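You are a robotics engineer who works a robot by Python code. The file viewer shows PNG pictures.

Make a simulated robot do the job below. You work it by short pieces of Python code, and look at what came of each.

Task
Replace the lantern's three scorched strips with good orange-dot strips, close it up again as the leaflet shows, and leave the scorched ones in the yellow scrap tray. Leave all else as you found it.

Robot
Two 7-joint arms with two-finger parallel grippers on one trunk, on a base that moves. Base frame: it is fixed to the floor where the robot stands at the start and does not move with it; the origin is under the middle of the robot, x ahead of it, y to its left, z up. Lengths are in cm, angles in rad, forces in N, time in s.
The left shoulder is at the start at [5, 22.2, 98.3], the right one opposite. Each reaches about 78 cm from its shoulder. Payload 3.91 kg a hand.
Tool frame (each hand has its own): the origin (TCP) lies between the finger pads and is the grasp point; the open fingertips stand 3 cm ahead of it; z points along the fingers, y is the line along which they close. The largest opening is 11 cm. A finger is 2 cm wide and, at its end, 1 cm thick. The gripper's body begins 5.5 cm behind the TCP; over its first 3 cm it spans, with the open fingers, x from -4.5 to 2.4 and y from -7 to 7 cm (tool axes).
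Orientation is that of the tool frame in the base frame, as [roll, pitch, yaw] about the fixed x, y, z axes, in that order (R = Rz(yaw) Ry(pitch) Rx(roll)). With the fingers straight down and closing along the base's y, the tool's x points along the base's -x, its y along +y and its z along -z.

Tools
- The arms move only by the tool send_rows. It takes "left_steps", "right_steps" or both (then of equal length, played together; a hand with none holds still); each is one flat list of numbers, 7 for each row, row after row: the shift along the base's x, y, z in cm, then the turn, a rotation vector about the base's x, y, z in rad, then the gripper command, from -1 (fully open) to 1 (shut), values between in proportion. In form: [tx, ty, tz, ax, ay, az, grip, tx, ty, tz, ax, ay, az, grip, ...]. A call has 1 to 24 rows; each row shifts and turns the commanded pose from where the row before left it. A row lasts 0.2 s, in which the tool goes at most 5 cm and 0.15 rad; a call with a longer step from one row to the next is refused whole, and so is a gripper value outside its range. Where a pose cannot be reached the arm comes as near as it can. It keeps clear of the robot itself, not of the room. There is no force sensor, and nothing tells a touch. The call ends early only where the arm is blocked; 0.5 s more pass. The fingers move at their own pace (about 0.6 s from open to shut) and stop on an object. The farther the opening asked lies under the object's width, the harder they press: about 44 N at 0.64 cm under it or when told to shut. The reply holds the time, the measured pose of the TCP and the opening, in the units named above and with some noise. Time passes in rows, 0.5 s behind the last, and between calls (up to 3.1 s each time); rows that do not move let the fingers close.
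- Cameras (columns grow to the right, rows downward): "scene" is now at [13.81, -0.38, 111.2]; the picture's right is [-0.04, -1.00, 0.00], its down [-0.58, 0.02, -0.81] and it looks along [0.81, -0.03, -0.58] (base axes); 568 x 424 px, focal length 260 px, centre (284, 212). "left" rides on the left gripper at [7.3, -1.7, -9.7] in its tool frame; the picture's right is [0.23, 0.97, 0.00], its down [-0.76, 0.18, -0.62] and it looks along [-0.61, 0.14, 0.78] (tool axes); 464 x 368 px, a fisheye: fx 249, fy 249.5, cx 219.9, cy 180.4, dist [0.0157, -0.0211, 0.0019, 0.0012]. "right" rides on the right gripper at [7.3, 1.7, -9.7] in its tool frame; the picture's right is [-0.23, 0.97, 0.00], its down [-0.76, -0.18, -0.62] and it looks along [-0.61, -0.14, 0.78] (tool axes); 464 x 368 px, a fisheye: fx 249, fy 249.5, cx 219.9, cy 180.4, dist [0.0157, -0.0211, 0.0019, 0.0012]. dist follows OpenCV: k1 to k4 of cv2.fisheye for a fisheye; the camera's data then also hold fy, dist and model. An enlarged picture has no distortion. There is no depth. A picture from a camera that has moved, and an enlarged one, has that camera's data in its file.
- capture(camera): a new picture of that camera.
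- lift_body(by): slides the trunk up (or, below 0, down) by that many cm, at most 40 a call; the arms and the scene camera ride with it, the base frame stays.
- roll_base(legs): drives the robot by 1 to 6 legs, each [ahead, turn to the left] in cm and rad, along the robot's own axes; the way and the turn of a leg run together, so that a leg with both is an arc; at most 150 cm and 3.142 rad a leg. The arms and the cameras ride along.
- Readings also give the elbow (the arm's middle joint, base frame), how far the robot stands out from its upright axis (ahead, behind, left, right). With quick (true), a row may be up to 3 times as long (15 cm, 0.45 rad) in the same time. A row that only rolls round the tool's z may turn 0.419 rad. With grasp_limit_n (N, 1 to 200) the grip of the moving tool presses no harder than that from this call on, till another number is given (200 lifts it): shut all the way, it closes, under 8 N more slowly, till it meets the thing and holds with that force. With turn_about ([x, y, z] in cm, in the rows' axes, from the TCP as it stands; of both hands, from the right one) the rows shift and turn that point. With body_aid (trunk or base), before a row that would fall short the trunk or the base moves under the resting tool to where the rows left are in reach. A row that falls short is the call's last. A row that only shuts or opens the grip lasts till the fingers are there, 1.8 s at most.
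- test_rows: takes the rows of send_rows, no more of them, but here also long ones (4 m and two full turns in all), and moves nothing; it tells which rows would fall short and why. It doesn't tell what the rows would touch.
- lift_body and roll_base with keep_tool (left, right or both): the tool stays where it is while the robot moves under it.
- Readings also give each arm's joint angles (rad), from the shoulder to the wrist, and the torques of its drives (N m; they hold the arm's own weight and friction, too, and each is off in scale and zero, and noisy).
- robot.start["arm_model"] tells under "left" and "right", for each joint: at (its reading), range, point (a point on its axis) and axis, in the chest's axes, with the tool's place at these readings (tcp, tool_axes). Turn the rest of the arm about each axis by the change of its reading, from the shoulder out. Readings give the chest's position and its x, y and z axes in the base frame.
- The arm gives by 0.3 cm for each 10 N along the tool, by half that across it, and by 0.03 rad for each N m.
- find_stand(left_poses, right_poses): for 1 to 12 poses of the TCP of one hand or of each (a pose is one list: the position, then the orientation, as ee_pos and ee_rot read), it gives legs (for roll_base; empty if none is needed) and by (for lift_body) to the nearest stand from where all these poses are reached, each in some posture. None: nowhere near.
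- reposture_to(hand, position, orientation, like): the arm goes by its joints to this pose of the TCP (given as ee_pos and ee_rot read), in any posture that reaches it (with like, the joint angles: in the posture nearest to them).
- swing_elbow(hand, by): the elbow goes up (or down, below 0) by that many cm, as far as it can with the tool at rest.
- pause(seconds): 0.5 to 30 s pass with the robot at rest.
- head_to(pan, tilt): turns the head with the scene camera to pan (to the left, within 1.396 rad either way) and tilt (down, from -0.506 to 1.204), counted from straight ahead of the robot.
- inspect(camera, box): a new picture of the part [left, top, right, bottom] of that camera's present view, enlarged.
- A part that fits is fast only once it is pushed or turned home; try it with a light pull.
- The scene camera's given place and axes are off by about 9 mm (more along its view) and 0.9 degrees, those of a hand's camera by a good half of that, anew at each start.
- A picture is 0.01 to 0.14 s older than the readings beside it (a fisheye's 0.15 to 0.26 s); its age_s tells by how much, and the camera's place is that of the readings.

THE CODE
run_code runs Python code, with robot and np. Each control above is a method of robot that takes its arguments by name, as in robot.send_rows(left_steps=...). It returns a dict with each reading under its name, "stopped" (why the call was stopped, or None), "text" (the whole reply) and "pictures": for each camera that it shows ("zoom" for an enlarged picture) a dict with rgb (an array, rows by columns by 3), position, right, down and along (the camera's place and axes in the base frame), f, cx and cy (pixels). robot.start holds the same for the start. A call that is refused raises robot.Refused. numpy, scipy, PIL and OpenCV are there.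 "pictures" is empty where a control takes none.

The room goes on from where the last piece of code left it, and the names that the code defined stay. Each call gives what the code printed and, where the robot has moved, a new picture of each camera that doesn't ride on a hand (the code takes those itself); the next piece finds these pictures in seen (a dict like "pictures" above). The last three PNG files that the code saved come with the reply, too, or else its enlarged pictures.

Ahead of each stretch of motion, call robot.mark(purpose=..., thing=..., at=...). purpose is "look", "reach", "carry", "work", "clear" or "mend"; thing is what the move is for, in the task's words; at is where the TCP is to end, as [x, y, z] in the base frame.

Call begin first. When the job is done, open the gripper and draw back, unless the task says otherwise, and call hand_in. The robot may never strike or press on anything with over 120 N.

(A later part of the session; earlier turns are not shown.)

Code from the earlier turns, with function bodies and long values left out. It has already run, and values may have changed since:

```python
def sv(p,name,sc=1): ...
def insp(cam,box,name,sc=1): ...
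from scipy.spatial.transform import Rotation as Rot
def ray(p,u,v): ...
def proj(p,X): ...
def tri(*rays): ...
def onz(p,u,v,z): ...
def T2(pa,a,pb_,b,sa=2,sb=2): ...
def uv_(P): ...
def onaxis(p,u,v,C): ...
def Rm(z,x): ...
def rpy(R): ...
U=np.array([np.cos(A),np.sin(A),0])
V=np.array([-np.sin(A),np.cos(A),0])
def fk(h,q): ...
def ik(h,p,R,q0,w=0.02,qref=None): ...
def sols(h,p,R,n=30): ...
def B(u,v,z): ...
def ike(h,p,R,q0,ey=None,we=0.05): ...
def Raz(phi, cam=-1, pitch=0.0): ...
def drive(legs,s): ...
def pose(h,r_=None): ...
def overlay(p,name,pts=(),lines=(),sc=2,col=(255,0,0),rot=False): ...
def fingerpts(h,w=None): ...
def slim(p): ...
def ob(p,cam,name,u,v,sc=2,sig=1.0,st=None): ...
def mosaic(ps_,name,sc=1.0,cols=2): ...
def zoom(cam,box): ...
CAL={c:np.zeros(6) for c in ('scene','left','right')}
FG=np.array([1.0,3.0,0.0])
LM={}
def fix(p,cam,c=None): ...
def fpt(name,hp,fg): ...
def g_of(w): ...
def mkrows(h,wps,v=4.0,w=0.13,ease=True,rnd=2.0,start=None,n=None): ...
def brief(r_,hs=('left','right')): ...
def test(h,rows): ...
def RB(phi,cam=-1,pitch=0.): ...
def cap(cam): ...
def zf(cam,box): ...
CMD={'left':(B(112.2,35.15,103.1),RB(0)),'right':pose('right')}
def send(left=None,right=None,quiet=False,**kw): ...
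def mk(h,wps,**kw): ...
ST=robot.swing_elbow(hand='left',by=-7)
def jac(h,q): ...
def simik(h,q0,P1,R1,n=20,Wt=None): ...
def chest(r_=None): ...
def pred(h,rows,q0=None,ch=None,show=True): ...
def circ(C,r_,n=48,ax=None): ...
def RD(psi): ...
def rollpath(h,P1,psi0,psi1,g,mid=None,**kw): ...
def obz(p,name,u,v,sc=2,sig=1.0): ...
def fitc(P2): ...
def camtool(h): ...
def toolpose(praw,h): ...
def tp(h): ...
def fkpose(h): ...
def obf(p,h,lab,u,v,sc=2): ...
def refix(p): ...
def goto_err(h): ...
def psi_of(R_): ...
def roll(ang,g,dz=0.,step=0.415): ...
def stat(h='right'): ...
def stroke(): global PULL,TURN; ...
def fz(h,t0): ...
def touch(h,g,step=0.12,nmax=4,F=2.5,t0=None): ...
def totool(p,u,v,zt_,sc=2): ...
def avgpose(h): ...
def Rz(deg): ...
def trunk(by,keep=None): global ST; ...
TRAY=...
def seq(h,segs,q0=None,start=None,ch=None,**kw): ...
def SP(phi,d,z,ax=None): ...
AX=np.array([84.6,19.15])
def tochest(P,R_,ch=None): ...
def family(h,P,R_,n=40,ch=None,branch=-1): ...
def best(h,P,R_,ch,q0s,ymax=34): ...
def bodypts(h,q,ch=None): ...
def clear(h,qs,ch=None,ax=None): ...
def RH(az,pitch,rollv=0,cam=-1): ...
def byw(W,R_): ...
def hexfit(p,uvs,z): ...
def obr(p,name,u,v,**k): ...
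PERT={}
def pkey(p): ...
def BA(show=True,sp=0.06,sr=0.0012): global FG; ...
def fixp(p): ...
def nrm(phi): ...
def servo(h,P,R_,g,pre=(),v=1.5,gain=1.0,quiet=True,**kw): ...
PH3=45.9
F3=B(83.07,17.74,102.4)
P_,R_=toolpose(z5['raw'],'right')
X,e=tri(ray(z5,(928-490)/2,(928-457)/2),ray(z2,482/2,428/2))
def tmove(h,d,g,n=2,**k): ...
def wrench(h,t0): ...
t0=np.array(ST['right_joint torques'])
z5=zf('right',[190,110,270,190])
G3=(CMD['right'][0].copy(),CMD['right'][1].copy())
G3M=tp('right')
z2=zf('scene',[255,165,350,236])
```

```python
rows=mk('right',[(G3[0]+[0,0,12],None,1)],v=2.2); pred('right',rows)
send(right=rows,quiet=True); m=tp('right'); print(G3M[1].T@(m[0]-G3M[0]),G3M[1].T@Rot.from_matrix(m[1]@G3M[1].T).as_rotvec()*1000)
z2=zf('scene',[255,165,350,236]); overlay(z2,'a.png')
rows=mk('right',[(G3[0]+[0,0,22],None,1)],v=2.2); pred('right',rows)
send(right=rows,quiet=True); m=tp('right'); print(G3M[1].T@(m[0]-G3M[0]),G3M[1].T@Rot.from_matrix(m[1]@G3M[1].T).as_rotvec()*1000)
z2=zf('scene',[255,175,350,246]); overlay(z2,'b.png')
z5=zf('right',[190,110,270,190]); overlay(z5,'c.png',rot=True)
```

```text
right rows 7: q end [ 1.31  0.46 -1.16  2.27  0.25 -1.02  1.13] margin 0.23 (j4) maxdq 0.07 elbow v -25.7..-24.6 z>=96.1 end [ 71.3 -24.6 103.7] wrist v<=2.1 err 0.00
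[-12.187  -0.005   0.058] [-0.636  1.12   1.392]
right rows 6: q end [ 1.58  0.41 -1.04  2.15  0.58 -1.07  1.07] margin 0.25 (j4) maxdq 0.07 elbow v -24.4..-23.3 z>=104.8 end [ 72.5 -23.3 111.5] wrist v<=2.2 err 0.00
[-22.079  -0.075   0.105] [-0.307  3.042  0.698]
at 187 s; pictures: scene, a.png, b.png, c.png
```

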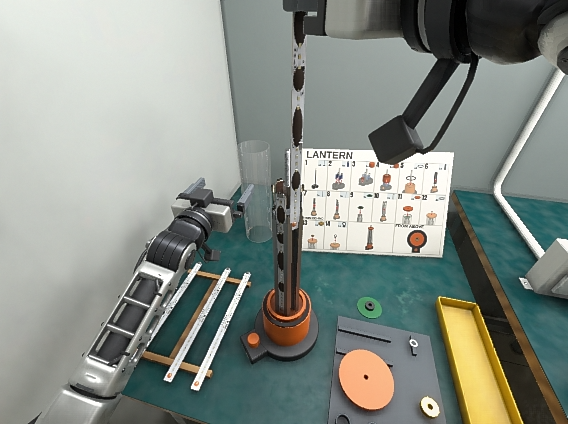

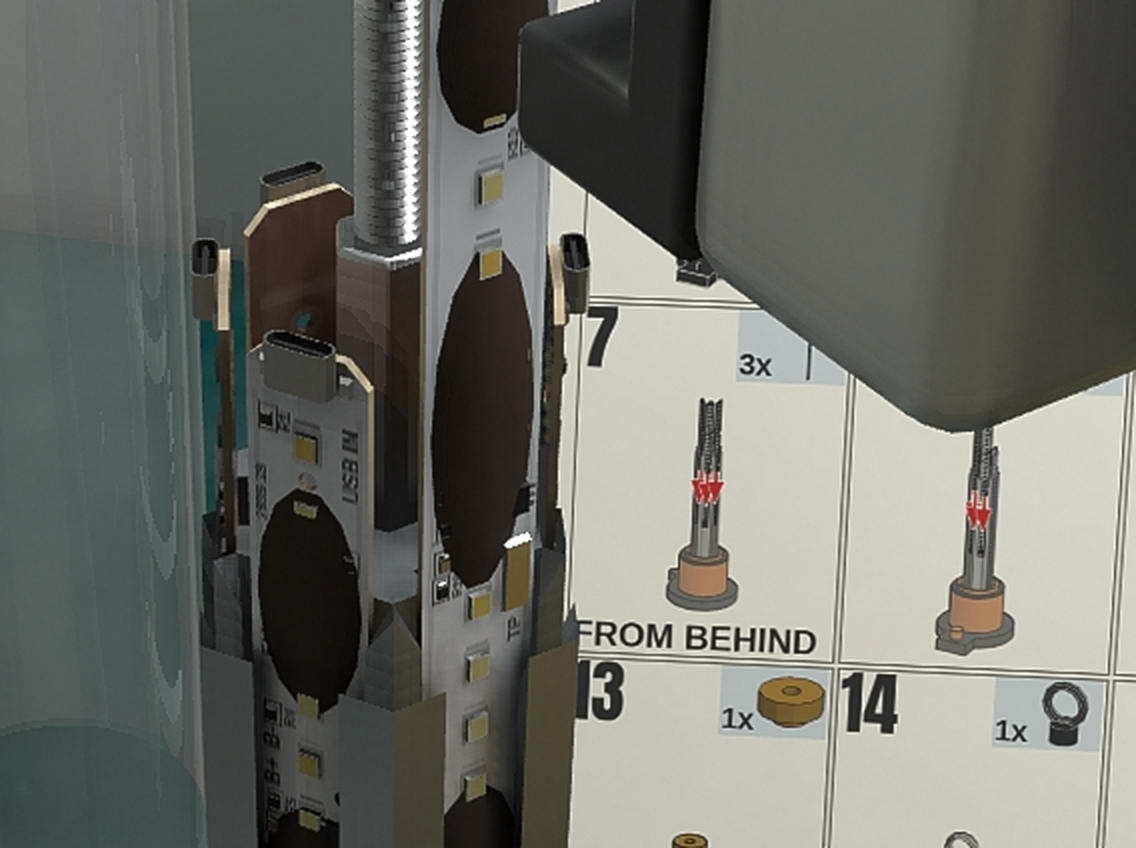

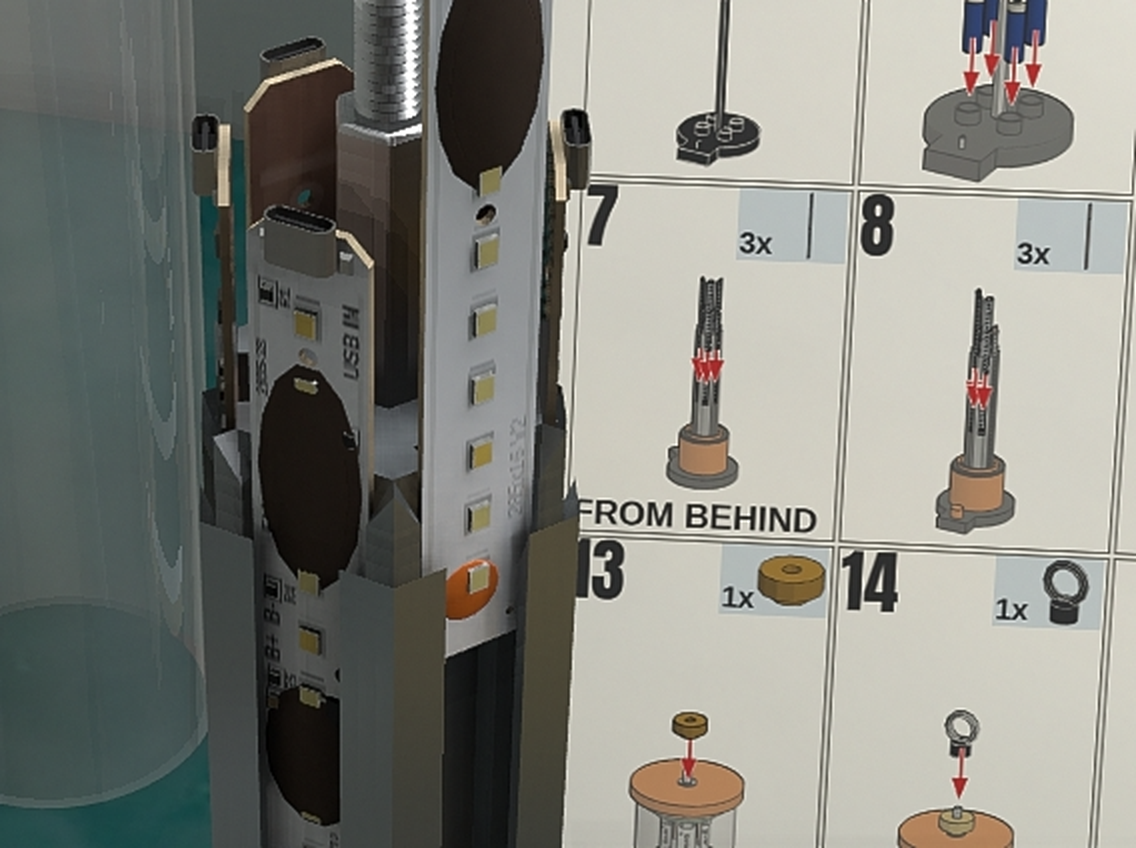

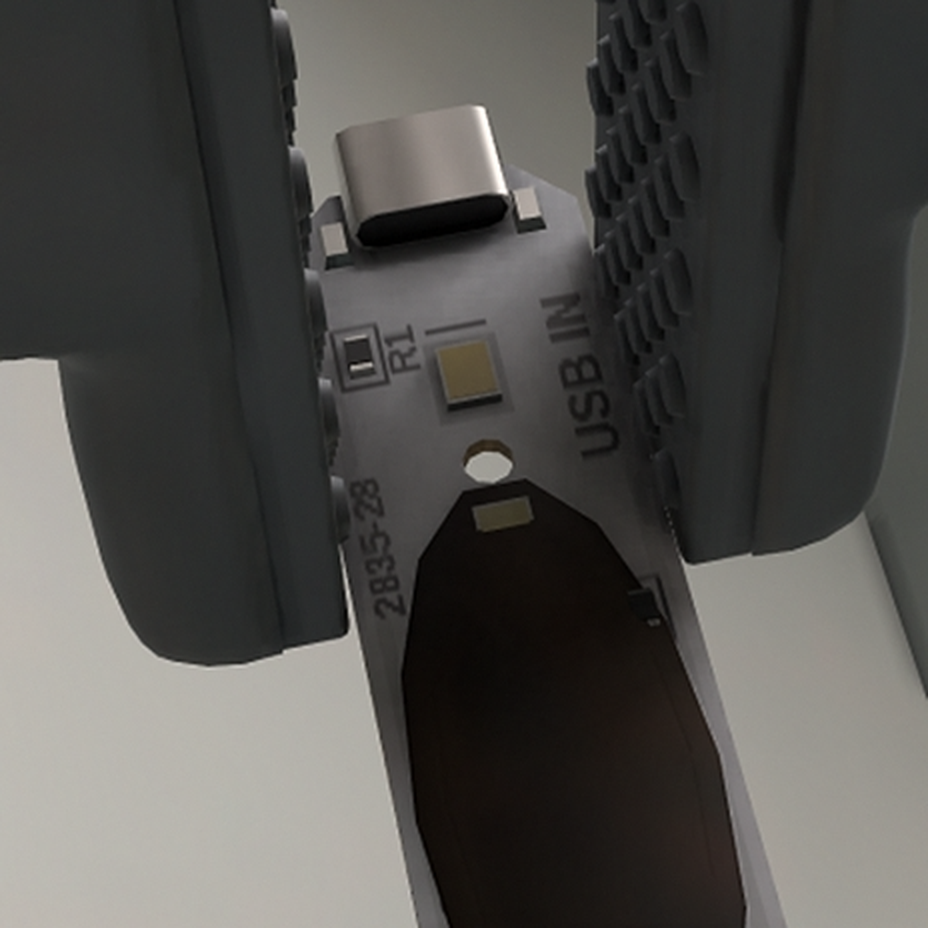

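```python
send(right=mk('right',[(G3[0]+[0,0,25.6],None,1)],v=1.5),quiet=True); m=tp('right'); print(G3M[1].T@(m[0]-G3M[0]))
z2=zf('scene',[255,175,350,246]); overlay(z2,'b.png'); MOUTH=z2
def stripclear(h,qs,ch=None,ax=None):
    ax=AX if ax is None else ax; c,C=ch or chest(); dl=99; da=99; lo=99
    for q in qs:
        P_,R_,pts,_=fk(h,q)
        for t in (9,18,26.8):
            x=P_+R_@np.array([t,0,2.8]); w=uv_(c+C@x); dl=min(dl,np.hypot(np.hypot(*(w[:2]-ax)),max(0,w[2]-109.5))-2.8); lo=min(lo,w[2])
            for a,b in ((pts[1],pts[3]),(pts[3],pts[5])):
                s=np.clip((x-a)@(b-a)/((b-a)@(b-a)),0,1); da=min(da,np.linalg.norm(x-a-s*(b-a))-6.5)
    return 'strip: lantern %.1f own arm %.1f lowest %.1f'%(dl,da,lo)
def totray(v_,phi):
    P0=CMD['right'][0]
    return mk('right',[(P0+nrm(phi)*3.5+nrm(phi+90)*0.0+[0,0,0.5],None,1),(B(84,2,123),RH(min(phi,30),8),1),(B(91,-13,108),RH(10,42),1),(B(95.5,v_,88),RH(0,80),1),(B(95.8,v_,76),RD(180),1)],v=4.2,w=0.14)
rows=totray(-17.7,PH3); o=pred('right',rows); print(clear('right',o['qs'][3:]),stripclear('right',o['qs'][3:]),test('right',rows))
```

```text
[-25.67   -0.157   0.01 ]
right rows 19: q end [ 1.17  0.55 -1.32  0.96  1.27 -1.4   0.39] margin 0.25 (j4) maxdq 0.17 elbow v -37.3..-24.1 z>=100.5 end [ 69.  -27.  100.5] wrist v<=0.6 err 0.00
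lantern 15.4 lowest 71.6 wall 46.4 strip: lantern 11.7 own arm 16.4 lowest 73.3 every row is in reach
at 188 s; pictures: scene, b.png
```

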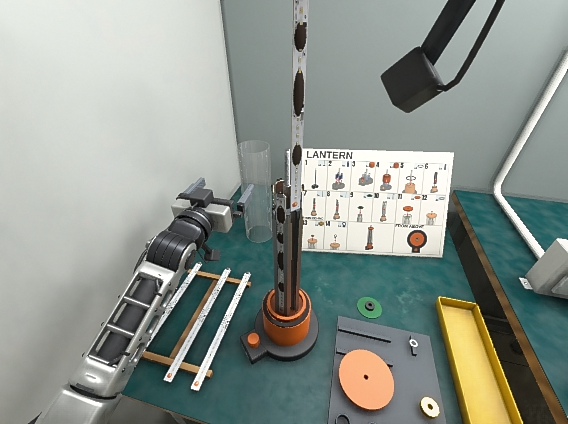

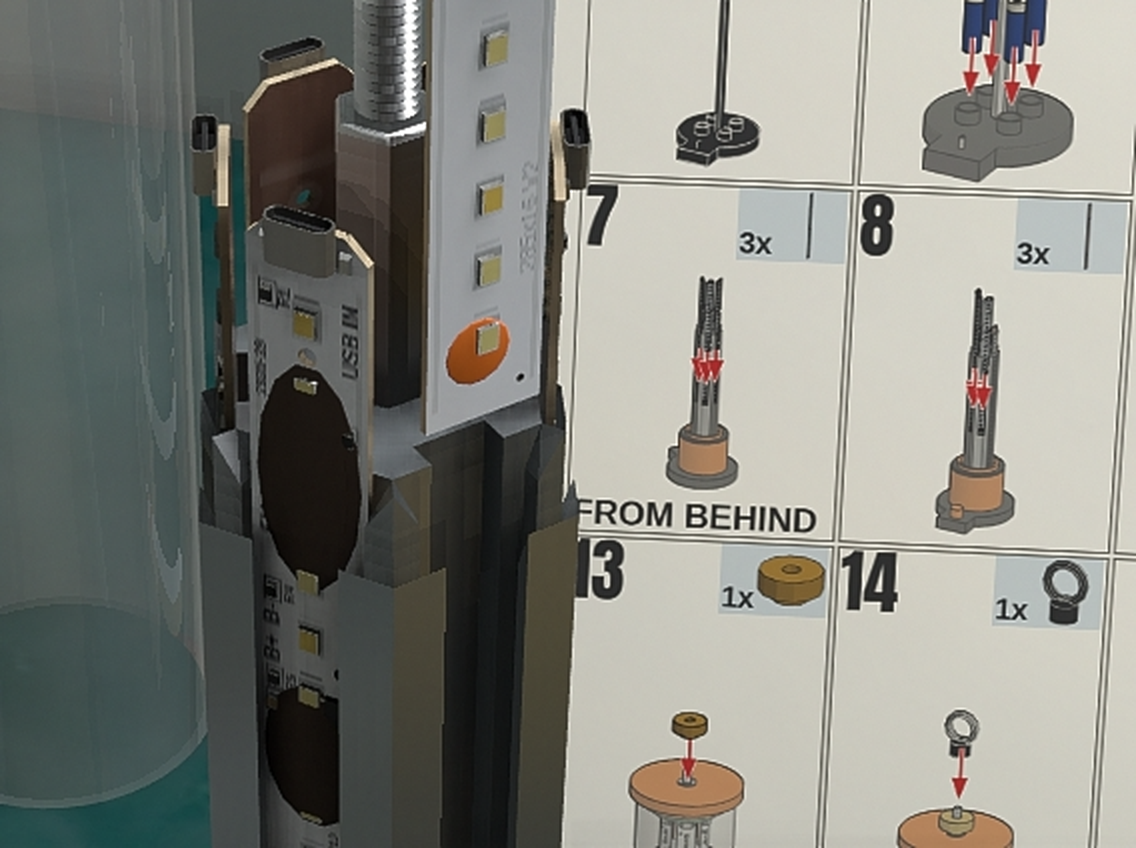

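```python
robot.mark(purpose='carry',thing='scorched strip 1 to the scrap tray',at=list(B(95.8,-17.7,69.6)))
send(right=rows); stat()
z2=zf('scene',[400,260,568,424]); overlay(z2,'b.png')
p=cap('right'); overlay(p,'r.png',lines=[[TRAY[i][0] for i in (0,1,2,3,0)]])
```

```text
t 192.7 stopped None
 right uvz [ 95.9   -17.593  75.9  ] z-axis [ 0.001 -0.001 -1.   ] x-axis [-1.    -0.005 -0.001] w 1.57 q [ 1.17  0.55 -1.32  0.96  1.27 -1.41  0.39] tq [9.59 1.14 6.85 2.62 0.03 0.07 0.02] elbow [ 68.9 -26.6 100.4]
  meas-cmd right [ 0.1    0.107 -0.1  ] [-0.59  -1.001  4.592]
[ 95.888 -17.717  76.176] cmd [ 95.8 -17.7  76. ] psi -179.7 180.0 tq [9.59, 1.14, 6.85, 2.62, 0.03, 0.07, 0.02] w 1.57 q7 0.394
at 193 s; pictures: scene, b.png, r.png
```

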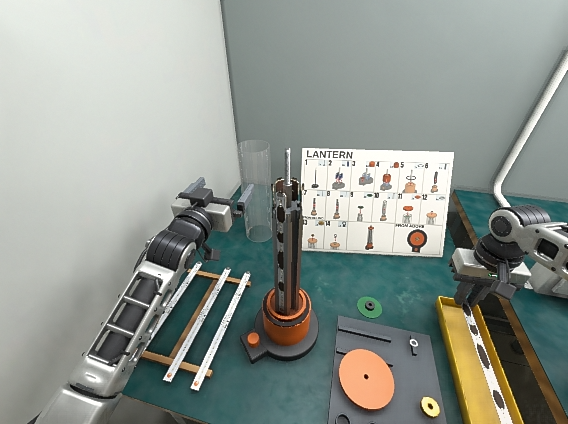

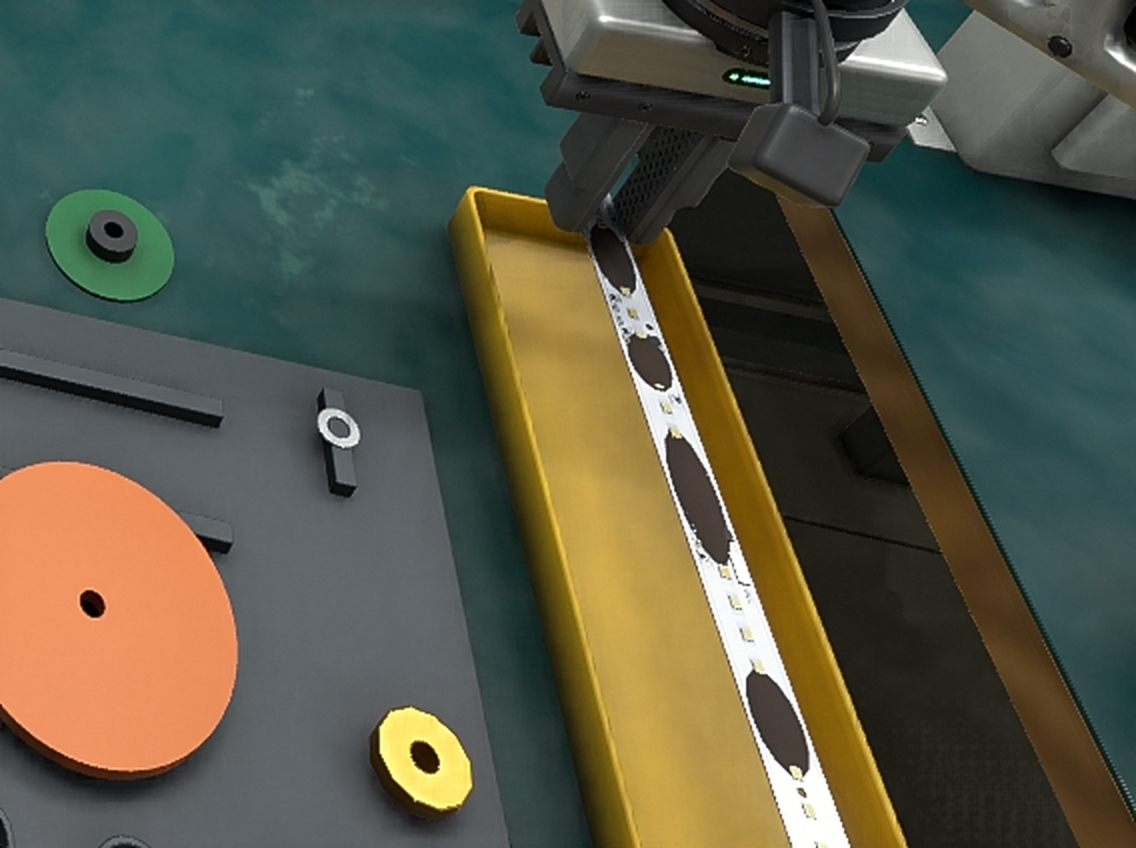

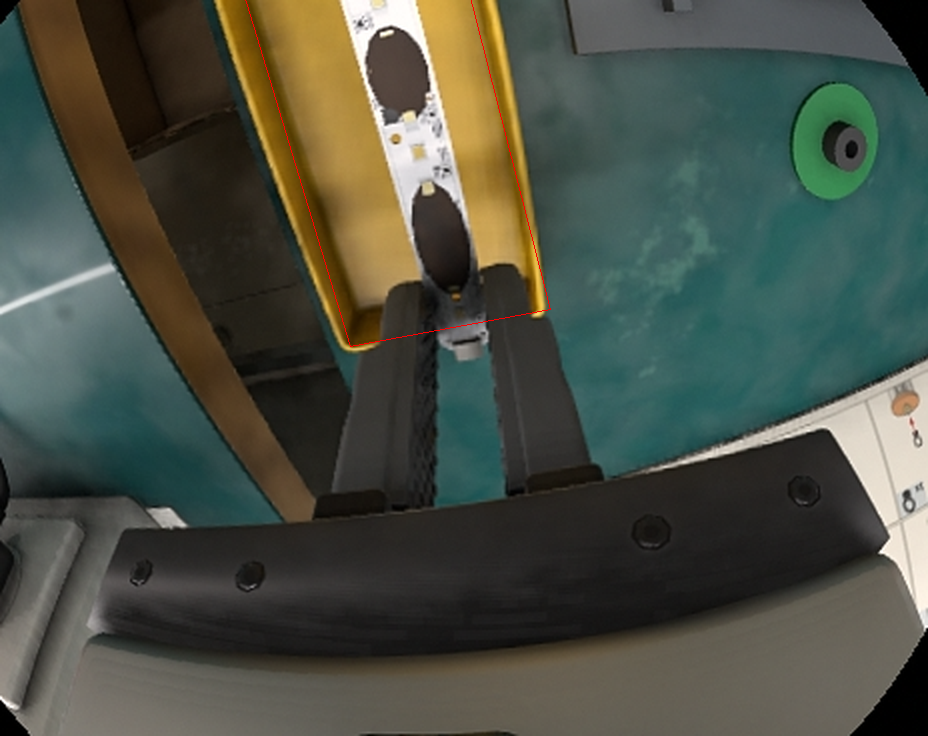

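```python
t0=np.array(ST['right_joint torques'])
send(right=mk('right',[(B(95.8,-17.6,71),None,1),(B(95.8,-17.6,69.55),None,1)],v=2),quiet=True); print(fz('right',t0)); stat()
robot.mark(purpose='clear',thing='scorched strip 1',at=list(B(94,-16,82)))
send(right=[[0,0,0,0,0,0,g_of(2.4)],[0,0,0,0,0,0,g_of(2.4)]],quiet=True)
p=cap('right'); overlay(p,'r.png')
c,C=chest(); AX=np.array([84.5,19.13])
st=(CMD['right'][0],CMD['right'][1])
rows=mk('right',[(B(95.3,-17.5,77),None,g_of(2.4)),(B(89,-8,97),RD(140),g_of(2.4))],v=4.5,w=0.145); o=pred('right',rows)
ch2=(c+[0,0,12],C)
q=seq('right',[('over rod',[(B(86,6,116),RD(100),None),(B(*AX,115),RD(78),None),(B(*AX,108.5),None,None)]),
 ('turn',[(B(86,19.6,109.7),RD(150),None),(B(88,20.2,109.7),RD(228),None),(B(88,20.2,108.5),None,None)]),
 ('off',[(B(88,20.2,114.5),None,None),(B(82,14,116),RH(35,65),None),(SP(15,11,108,(88,20.2)),RH(15,25),None),(SP(15,9,102.4,(88,20.2)),RH(15,0),None),(SP(15,4.7,102.4,(88,20.2)),None,None)]),
 ('pull',[(SP(15,4.7,128,(88,20.2)),None,None)])],q0=o['q'],start=(B(89,-8,109),RD(140)),ch=ch2)
```

```text
2.3140404924262854
[ 95.948 -17.724  69.745] cmd [ 95.8  -17.6   69.55] psi -179.8 180.0 tq [9.01, 0.43, 5.11, 1.99, 0.09, 0.22, -0.1] w 1.57 q7 0.291
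right rows 8: q end [ 1.41  0.58 -1.13  1.51  1.41 -1.91  1.57] margin 0.10 (j6) maxdq 0.23 elbow v -29.1..-25.1 z>=98.4 end [ 70.2 -27.8 106.8] wrist v<=-8.1 err 0.00
over rod: right rows 12: q end [ 1.47 -0.15 -1.23  1.13  1.32 -1.85  3.01] margin -0.02 (j6) maxdq 0.18 elbow v -27.0..-5.8 z>=119.0 end [ 73.6  -6.6 120. ] wrist v<=19.0 err 0.00
turn: right rows 22: q end [ 1.57 -0.24 -1.34  0.84  1.42 -1.75  0.23] margin 0.06 (j7) maxdq 0.14 elbow v -6.5..-3.7 z>=120.1 end [ 72.9  -3.9 122.7] wrist v<=20.2 err 0.00
off: right rows 17: q end [ 1.33 -0.01 -2.06  1.81 -0.32 -1.68  1.97] margin 0.12 (j2) maxdq 0.37 elbow v -18.0..-2.8 z>=113.9 end [ 73.2 -11.  114.3] wrist v<=20.2 err 0.00
pull: right rows 8: q end [ 1.76  0.09 -1.51  2.02  0.21 -1.68  1.58] margin 0.30 (j6) maxdq 0.09 elbow v -13.5..-11.3 z>=115.4 end [ 73.8 -13.5 128. ] wrist v<=14.0 err 0.00
at 195 s; pictures: scene, r.png
```

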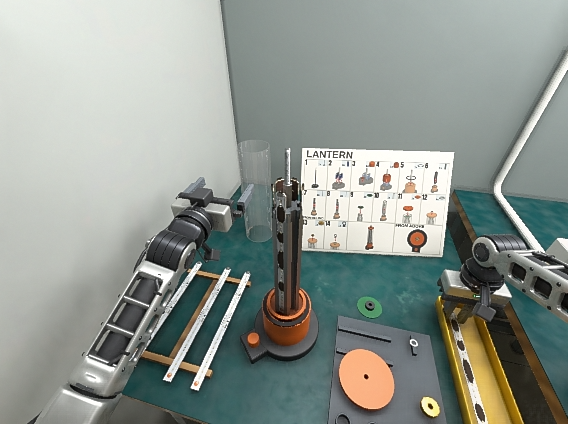

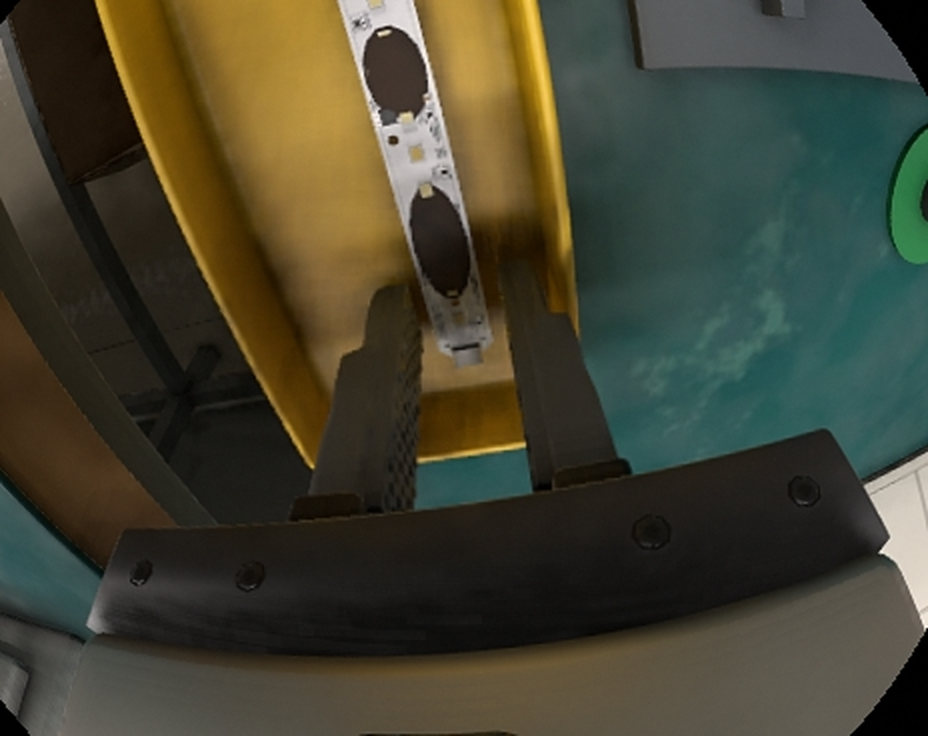

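```python
trunk(12)
rows=mk('right',[(B(89,-8,103),RD(145),g_of(2.2)),(B(86,6,115.5),RD(115),None),(B(*AX,114.8),RD(95),g_of(2.0))],v=4.5,w=0.145); o=pred('right',rows); print(clear('right',o['qs'][:-4]),test('right',rows))
robot.mark(purpose='reach',thing="lantern's rod",at=list(B(*AX,108.2)))
send(right=rows); stat()
z5=zf('right',[150,30,300,190]); overlay(z5,'c.png',pts=[B(*AX,109.45)])
z2=zf('scene',[240,180,335,251]); overlay(z2,'b.png',pts=[B(*AX,109.45)])
```

```text
trunk 11.86 None
right rows 14: q end [ 1.62 -0.18 -1.19  1.05  1.42 -1.92  2.7 ] margin 0.03 (j6) maxdq 0.24 elbow v -28.9..-5.7 z>=110.4 end [ 73.4  -5.7 124.2] wrist v<=19.2 err 0.00
lantern 9.8 lowest 78.8 wall 40.2 every row is in reach
t 200.4 stopped None
 right uvz [ 84.503  18.978 114.69 ] z-axis [-0.003 -0.001 -1.   ] x-axis [-0.092  0.996 -0.001] w 2.04 q [ 1.75 -0.15 -1.41  1.05  1.66 -1.78  2.7 ] tq [ 8.77  0.46  6.89 -0.19  0.02  0.   -0.15] elbow [ 73.2  -6.8 127.4]
  meas-cmd right [ 0.003 -0.152 -0.11 ] [-1.318  3.489  4.935]
[ 84.463  18.989 114.832] cmd [ 84.5   19.13 114.8 ] psi 95.2 95.0 tq [8.77, 0.46, 6.89, -0.19, 0.02, 0.0, -0.15] w 2.04 q7 2.704
at 200 s; pictures: scene, c.png, b.png
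```

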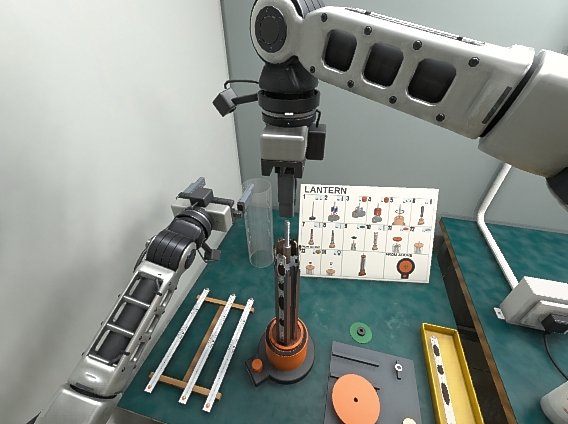

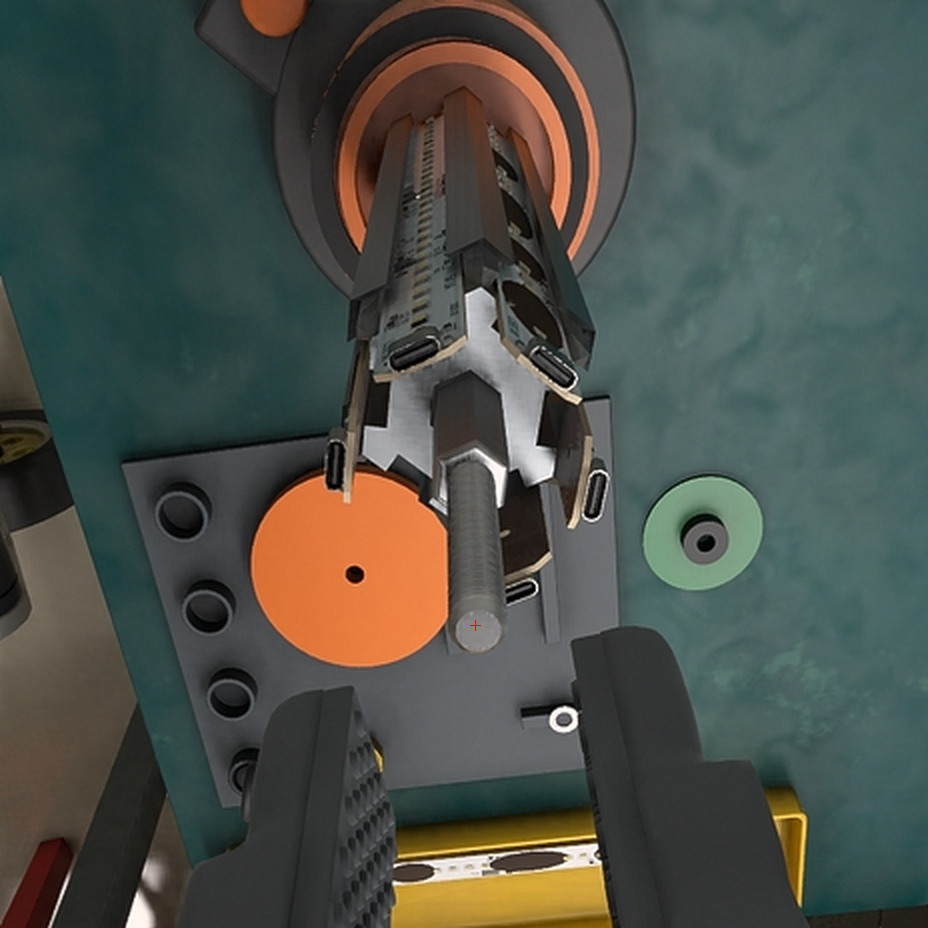

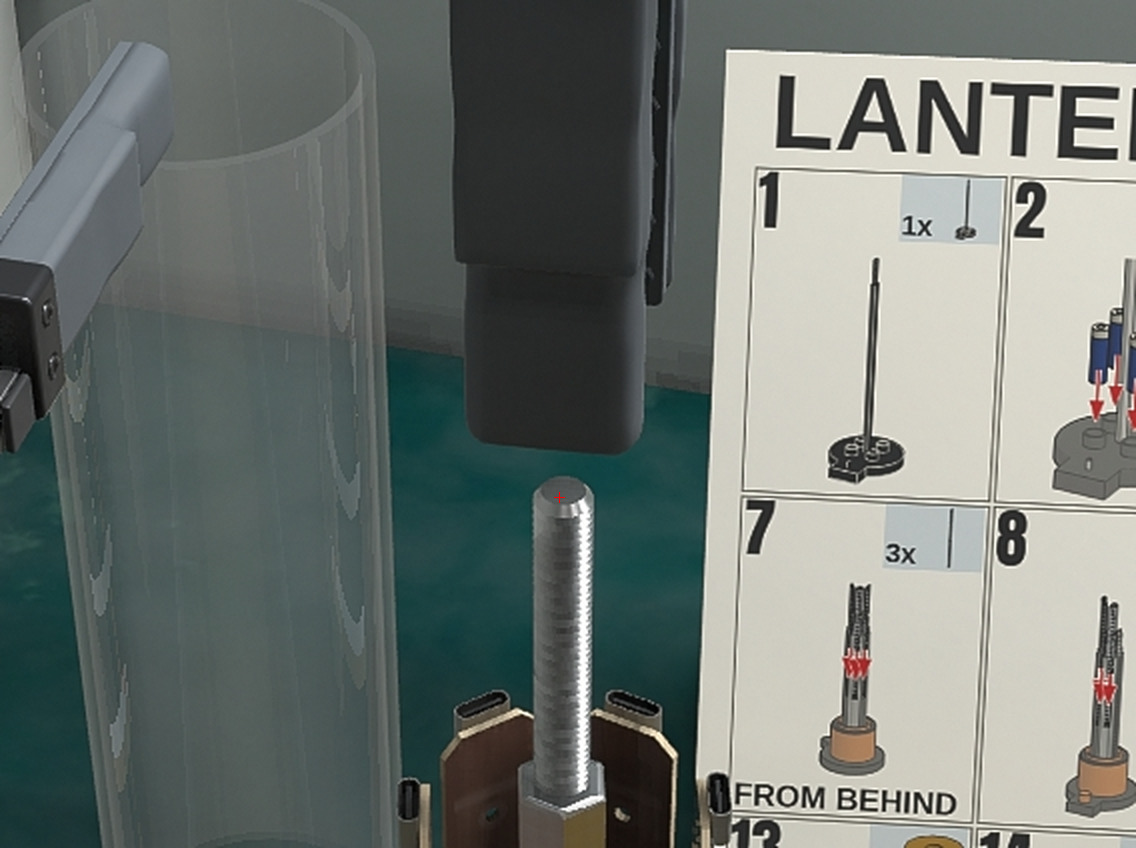

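```python
servo('right',B(84.52,19.1,108.2),RD(95),g_of(2.0),v=2.5); t0=np.array(ST['right_joint torques'])
send(right=[[0,0,0,0,0,0,1]],grasp_limit_n=200,quiet=True); print(ST['right_grip_width'],wrench('right',t0)); ROD0=tp('right'); RODC=(CMD['right'][0].copy(),CMD['right'][1].copy())
robot.mark(purpose='work',thing='turn lantern',at=list(B(88,20.2,108.2)))
send(right=[[0,0,.5,0,0,0,1],[0,0,.7,0,0,0,1],[0,0,.6,0,0,0,1]],quiet=True); m=tp('right'); print(wrench('right',t0),uv_(m[0]-ROD0[0]),uv_(m[1][:,2]))
z2=zf('scene',[215,300,355,405]); overlay(z2,'b.png',lines=[circ(B(*AX,67.9+m[0][2]-ROD0[0][2]),7.3)])
```

```text
servo err (tool axes) [-0.171  0.159  0.017] [-0.047  0.086  0.12 ] rot [-0.044 -1.804 -5.106]
0.73 [0.3   1.28  2.178]
[-0.722  2.561 22.662] [0.06  0.059 0.961] [-0.002 -0.003 -1.   ]
at 203 s; pictures: scene, b.png
```

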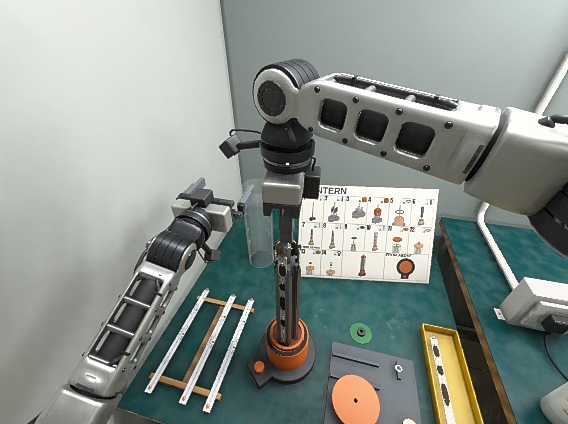

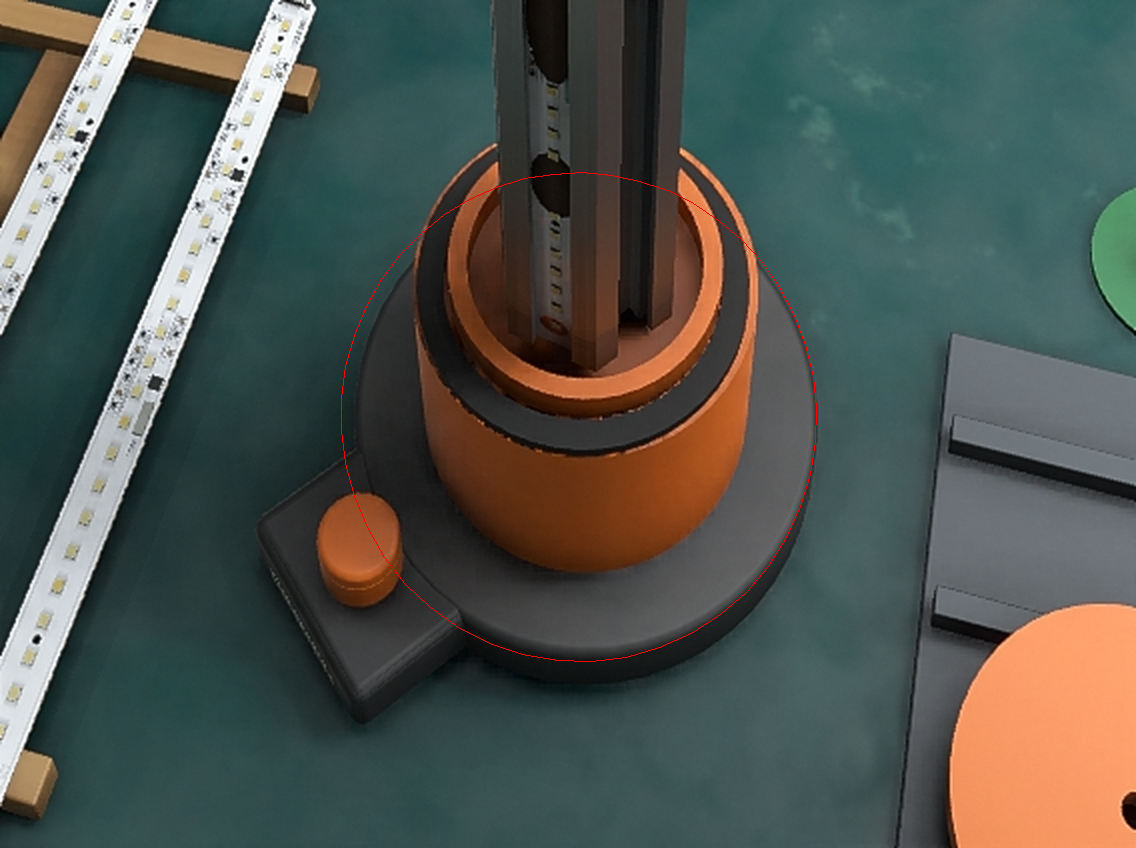

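```python
def turnrows(P0,R0,dP,deg,w=0.135):
    n=int(abs(deg)//60)+1
    return mkrows('right',[(P0+dP*min(1,(k+1)/n*1.4),Rz(deg*(k+1)/n)@R0,1) for k in range(n)],start=(P0,R0),w=w)
dP=B(3.5,1.2,0.1)
rows=turnrows(*CMD['right'],dP,149); pred('right',rows)
send(right=rows,quiet=True); m=tp('right'); print(uv_(m[0]-ROD0[0]),uv_(m[1][:,2]))
z2=zf('scene',[215,280,375,400]); overlay(z2,'a.png')
def setdown(t0,zref):
    dz=CMD['right'][0][2]-zref
    send(right=[[0,0,-dz*a,0,0,0,1] for a in (.3,.3,.2,.12,.08)],quiet=True); print('load',wrench('right',t0),uv_(tp('right')[0]))
setdown(t0,RODC[0][2]-0.05)
z2=zf('scene',[240,195,335,266]); overlay(z2,'b.png')
```

```text
right rows 21: q end [ 1.66 -0.25 -1.47  0.82  1.58 -1.68 -0.04] margin 0.16 (j2) maxdq 0.14 elbow v -7.2..-3.9 z>=124.7 end [ 72.9  -3.9 124.9] wrist v<=20.3 err 0.00
[3.762 1.132 1.831] [ 0.009 -0.005 -1.   ]
load [  1.019  -6.88  -16.093] [ 88.503  20.023 109.589]
at 209 s; pictures: scene, a.png, b.png
```

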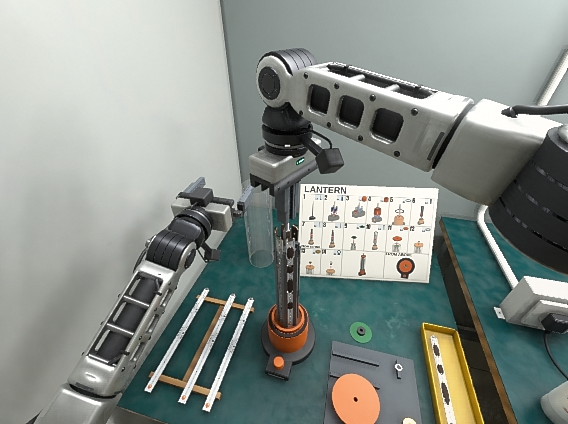

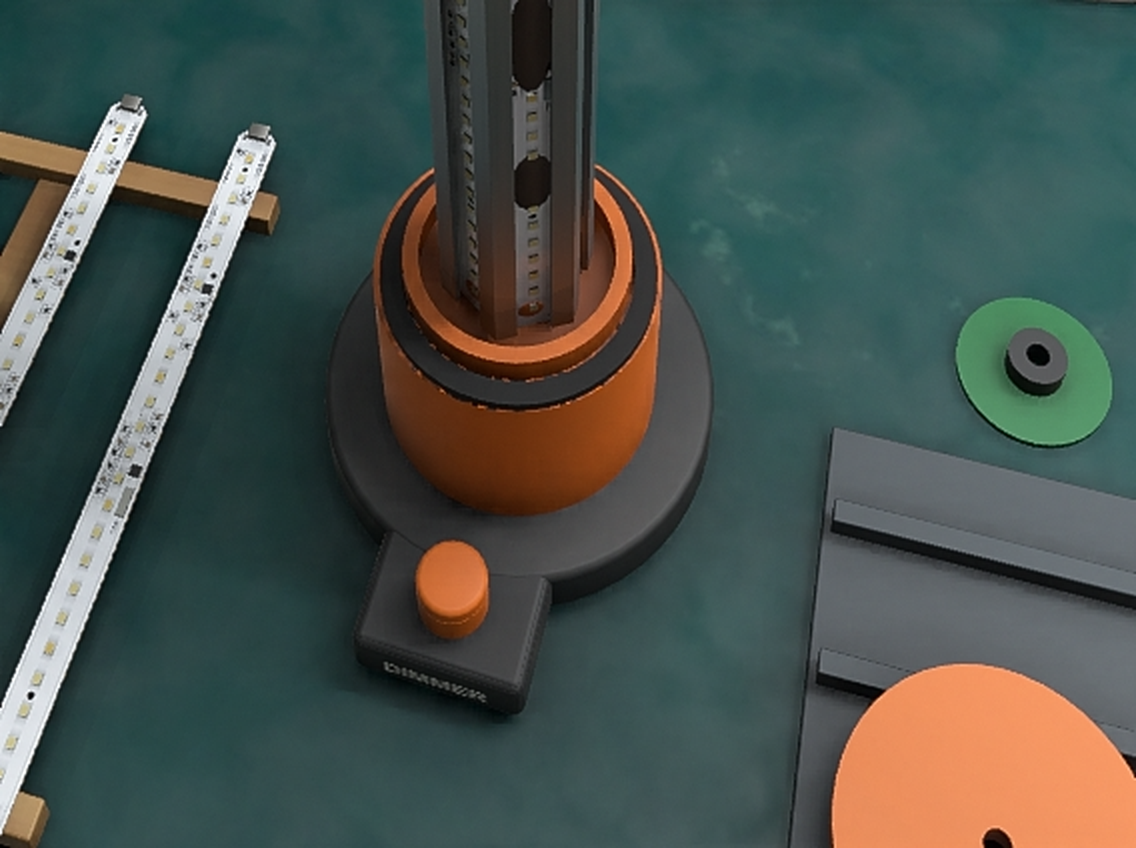

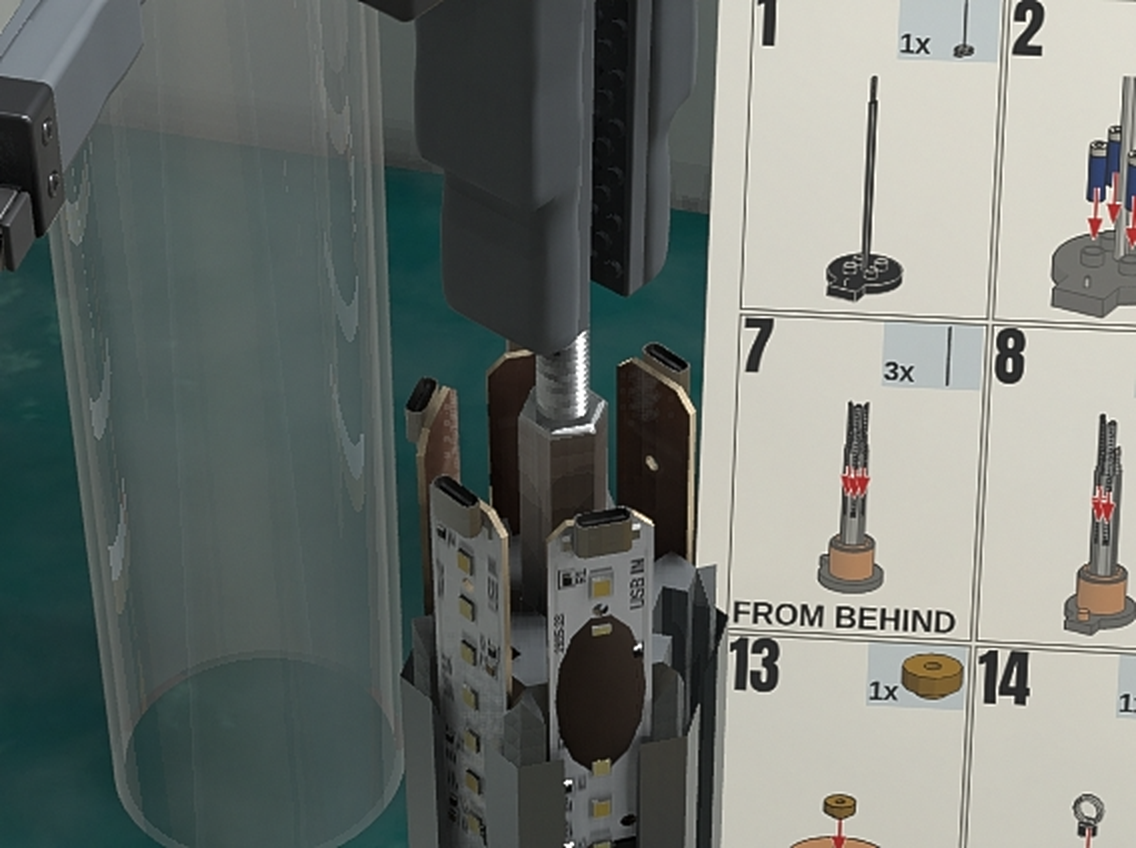

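```python
robot.mark(purpose='clear',thing="lantern's rod",at=list(B(88,20.2,114.5)))
send(right=[[0,0,.3,0,0,0,1],[0,0,.25,0,0,0,1],[0,0,0,0,0,0,g_of(2.3)],[0,0,0,0,0,0,g_of(2.3)]],quiet=True); print(wrench('right',t0))
send(right=mk('right',[(B(88.1,20.2,115),None,g_of(2.3))],v=2.5),quiet=True); stat()
z5=zf('right',[150,30,300,190]); overlay(z5,'c.png')
z2=zf('scene',[240,195,335,266]); overlay(z2,'b.png')
z3=zf('scene',[215,280,375,400]); overlay(z3,'a.png')
```

```text
[-1.055 -0.251  1.072]
[ 88.057  20.075 115.243] cmd [ 88.1  20.2 115. ] psi -115.9 -116.2 tq [9.58, 1.23, 5.94, 0.35, 0.03, 0.03, -0.14] w 2.32 q7 -0.091
at 211 s; pictures: scene, c.png, b.png, a.png
```

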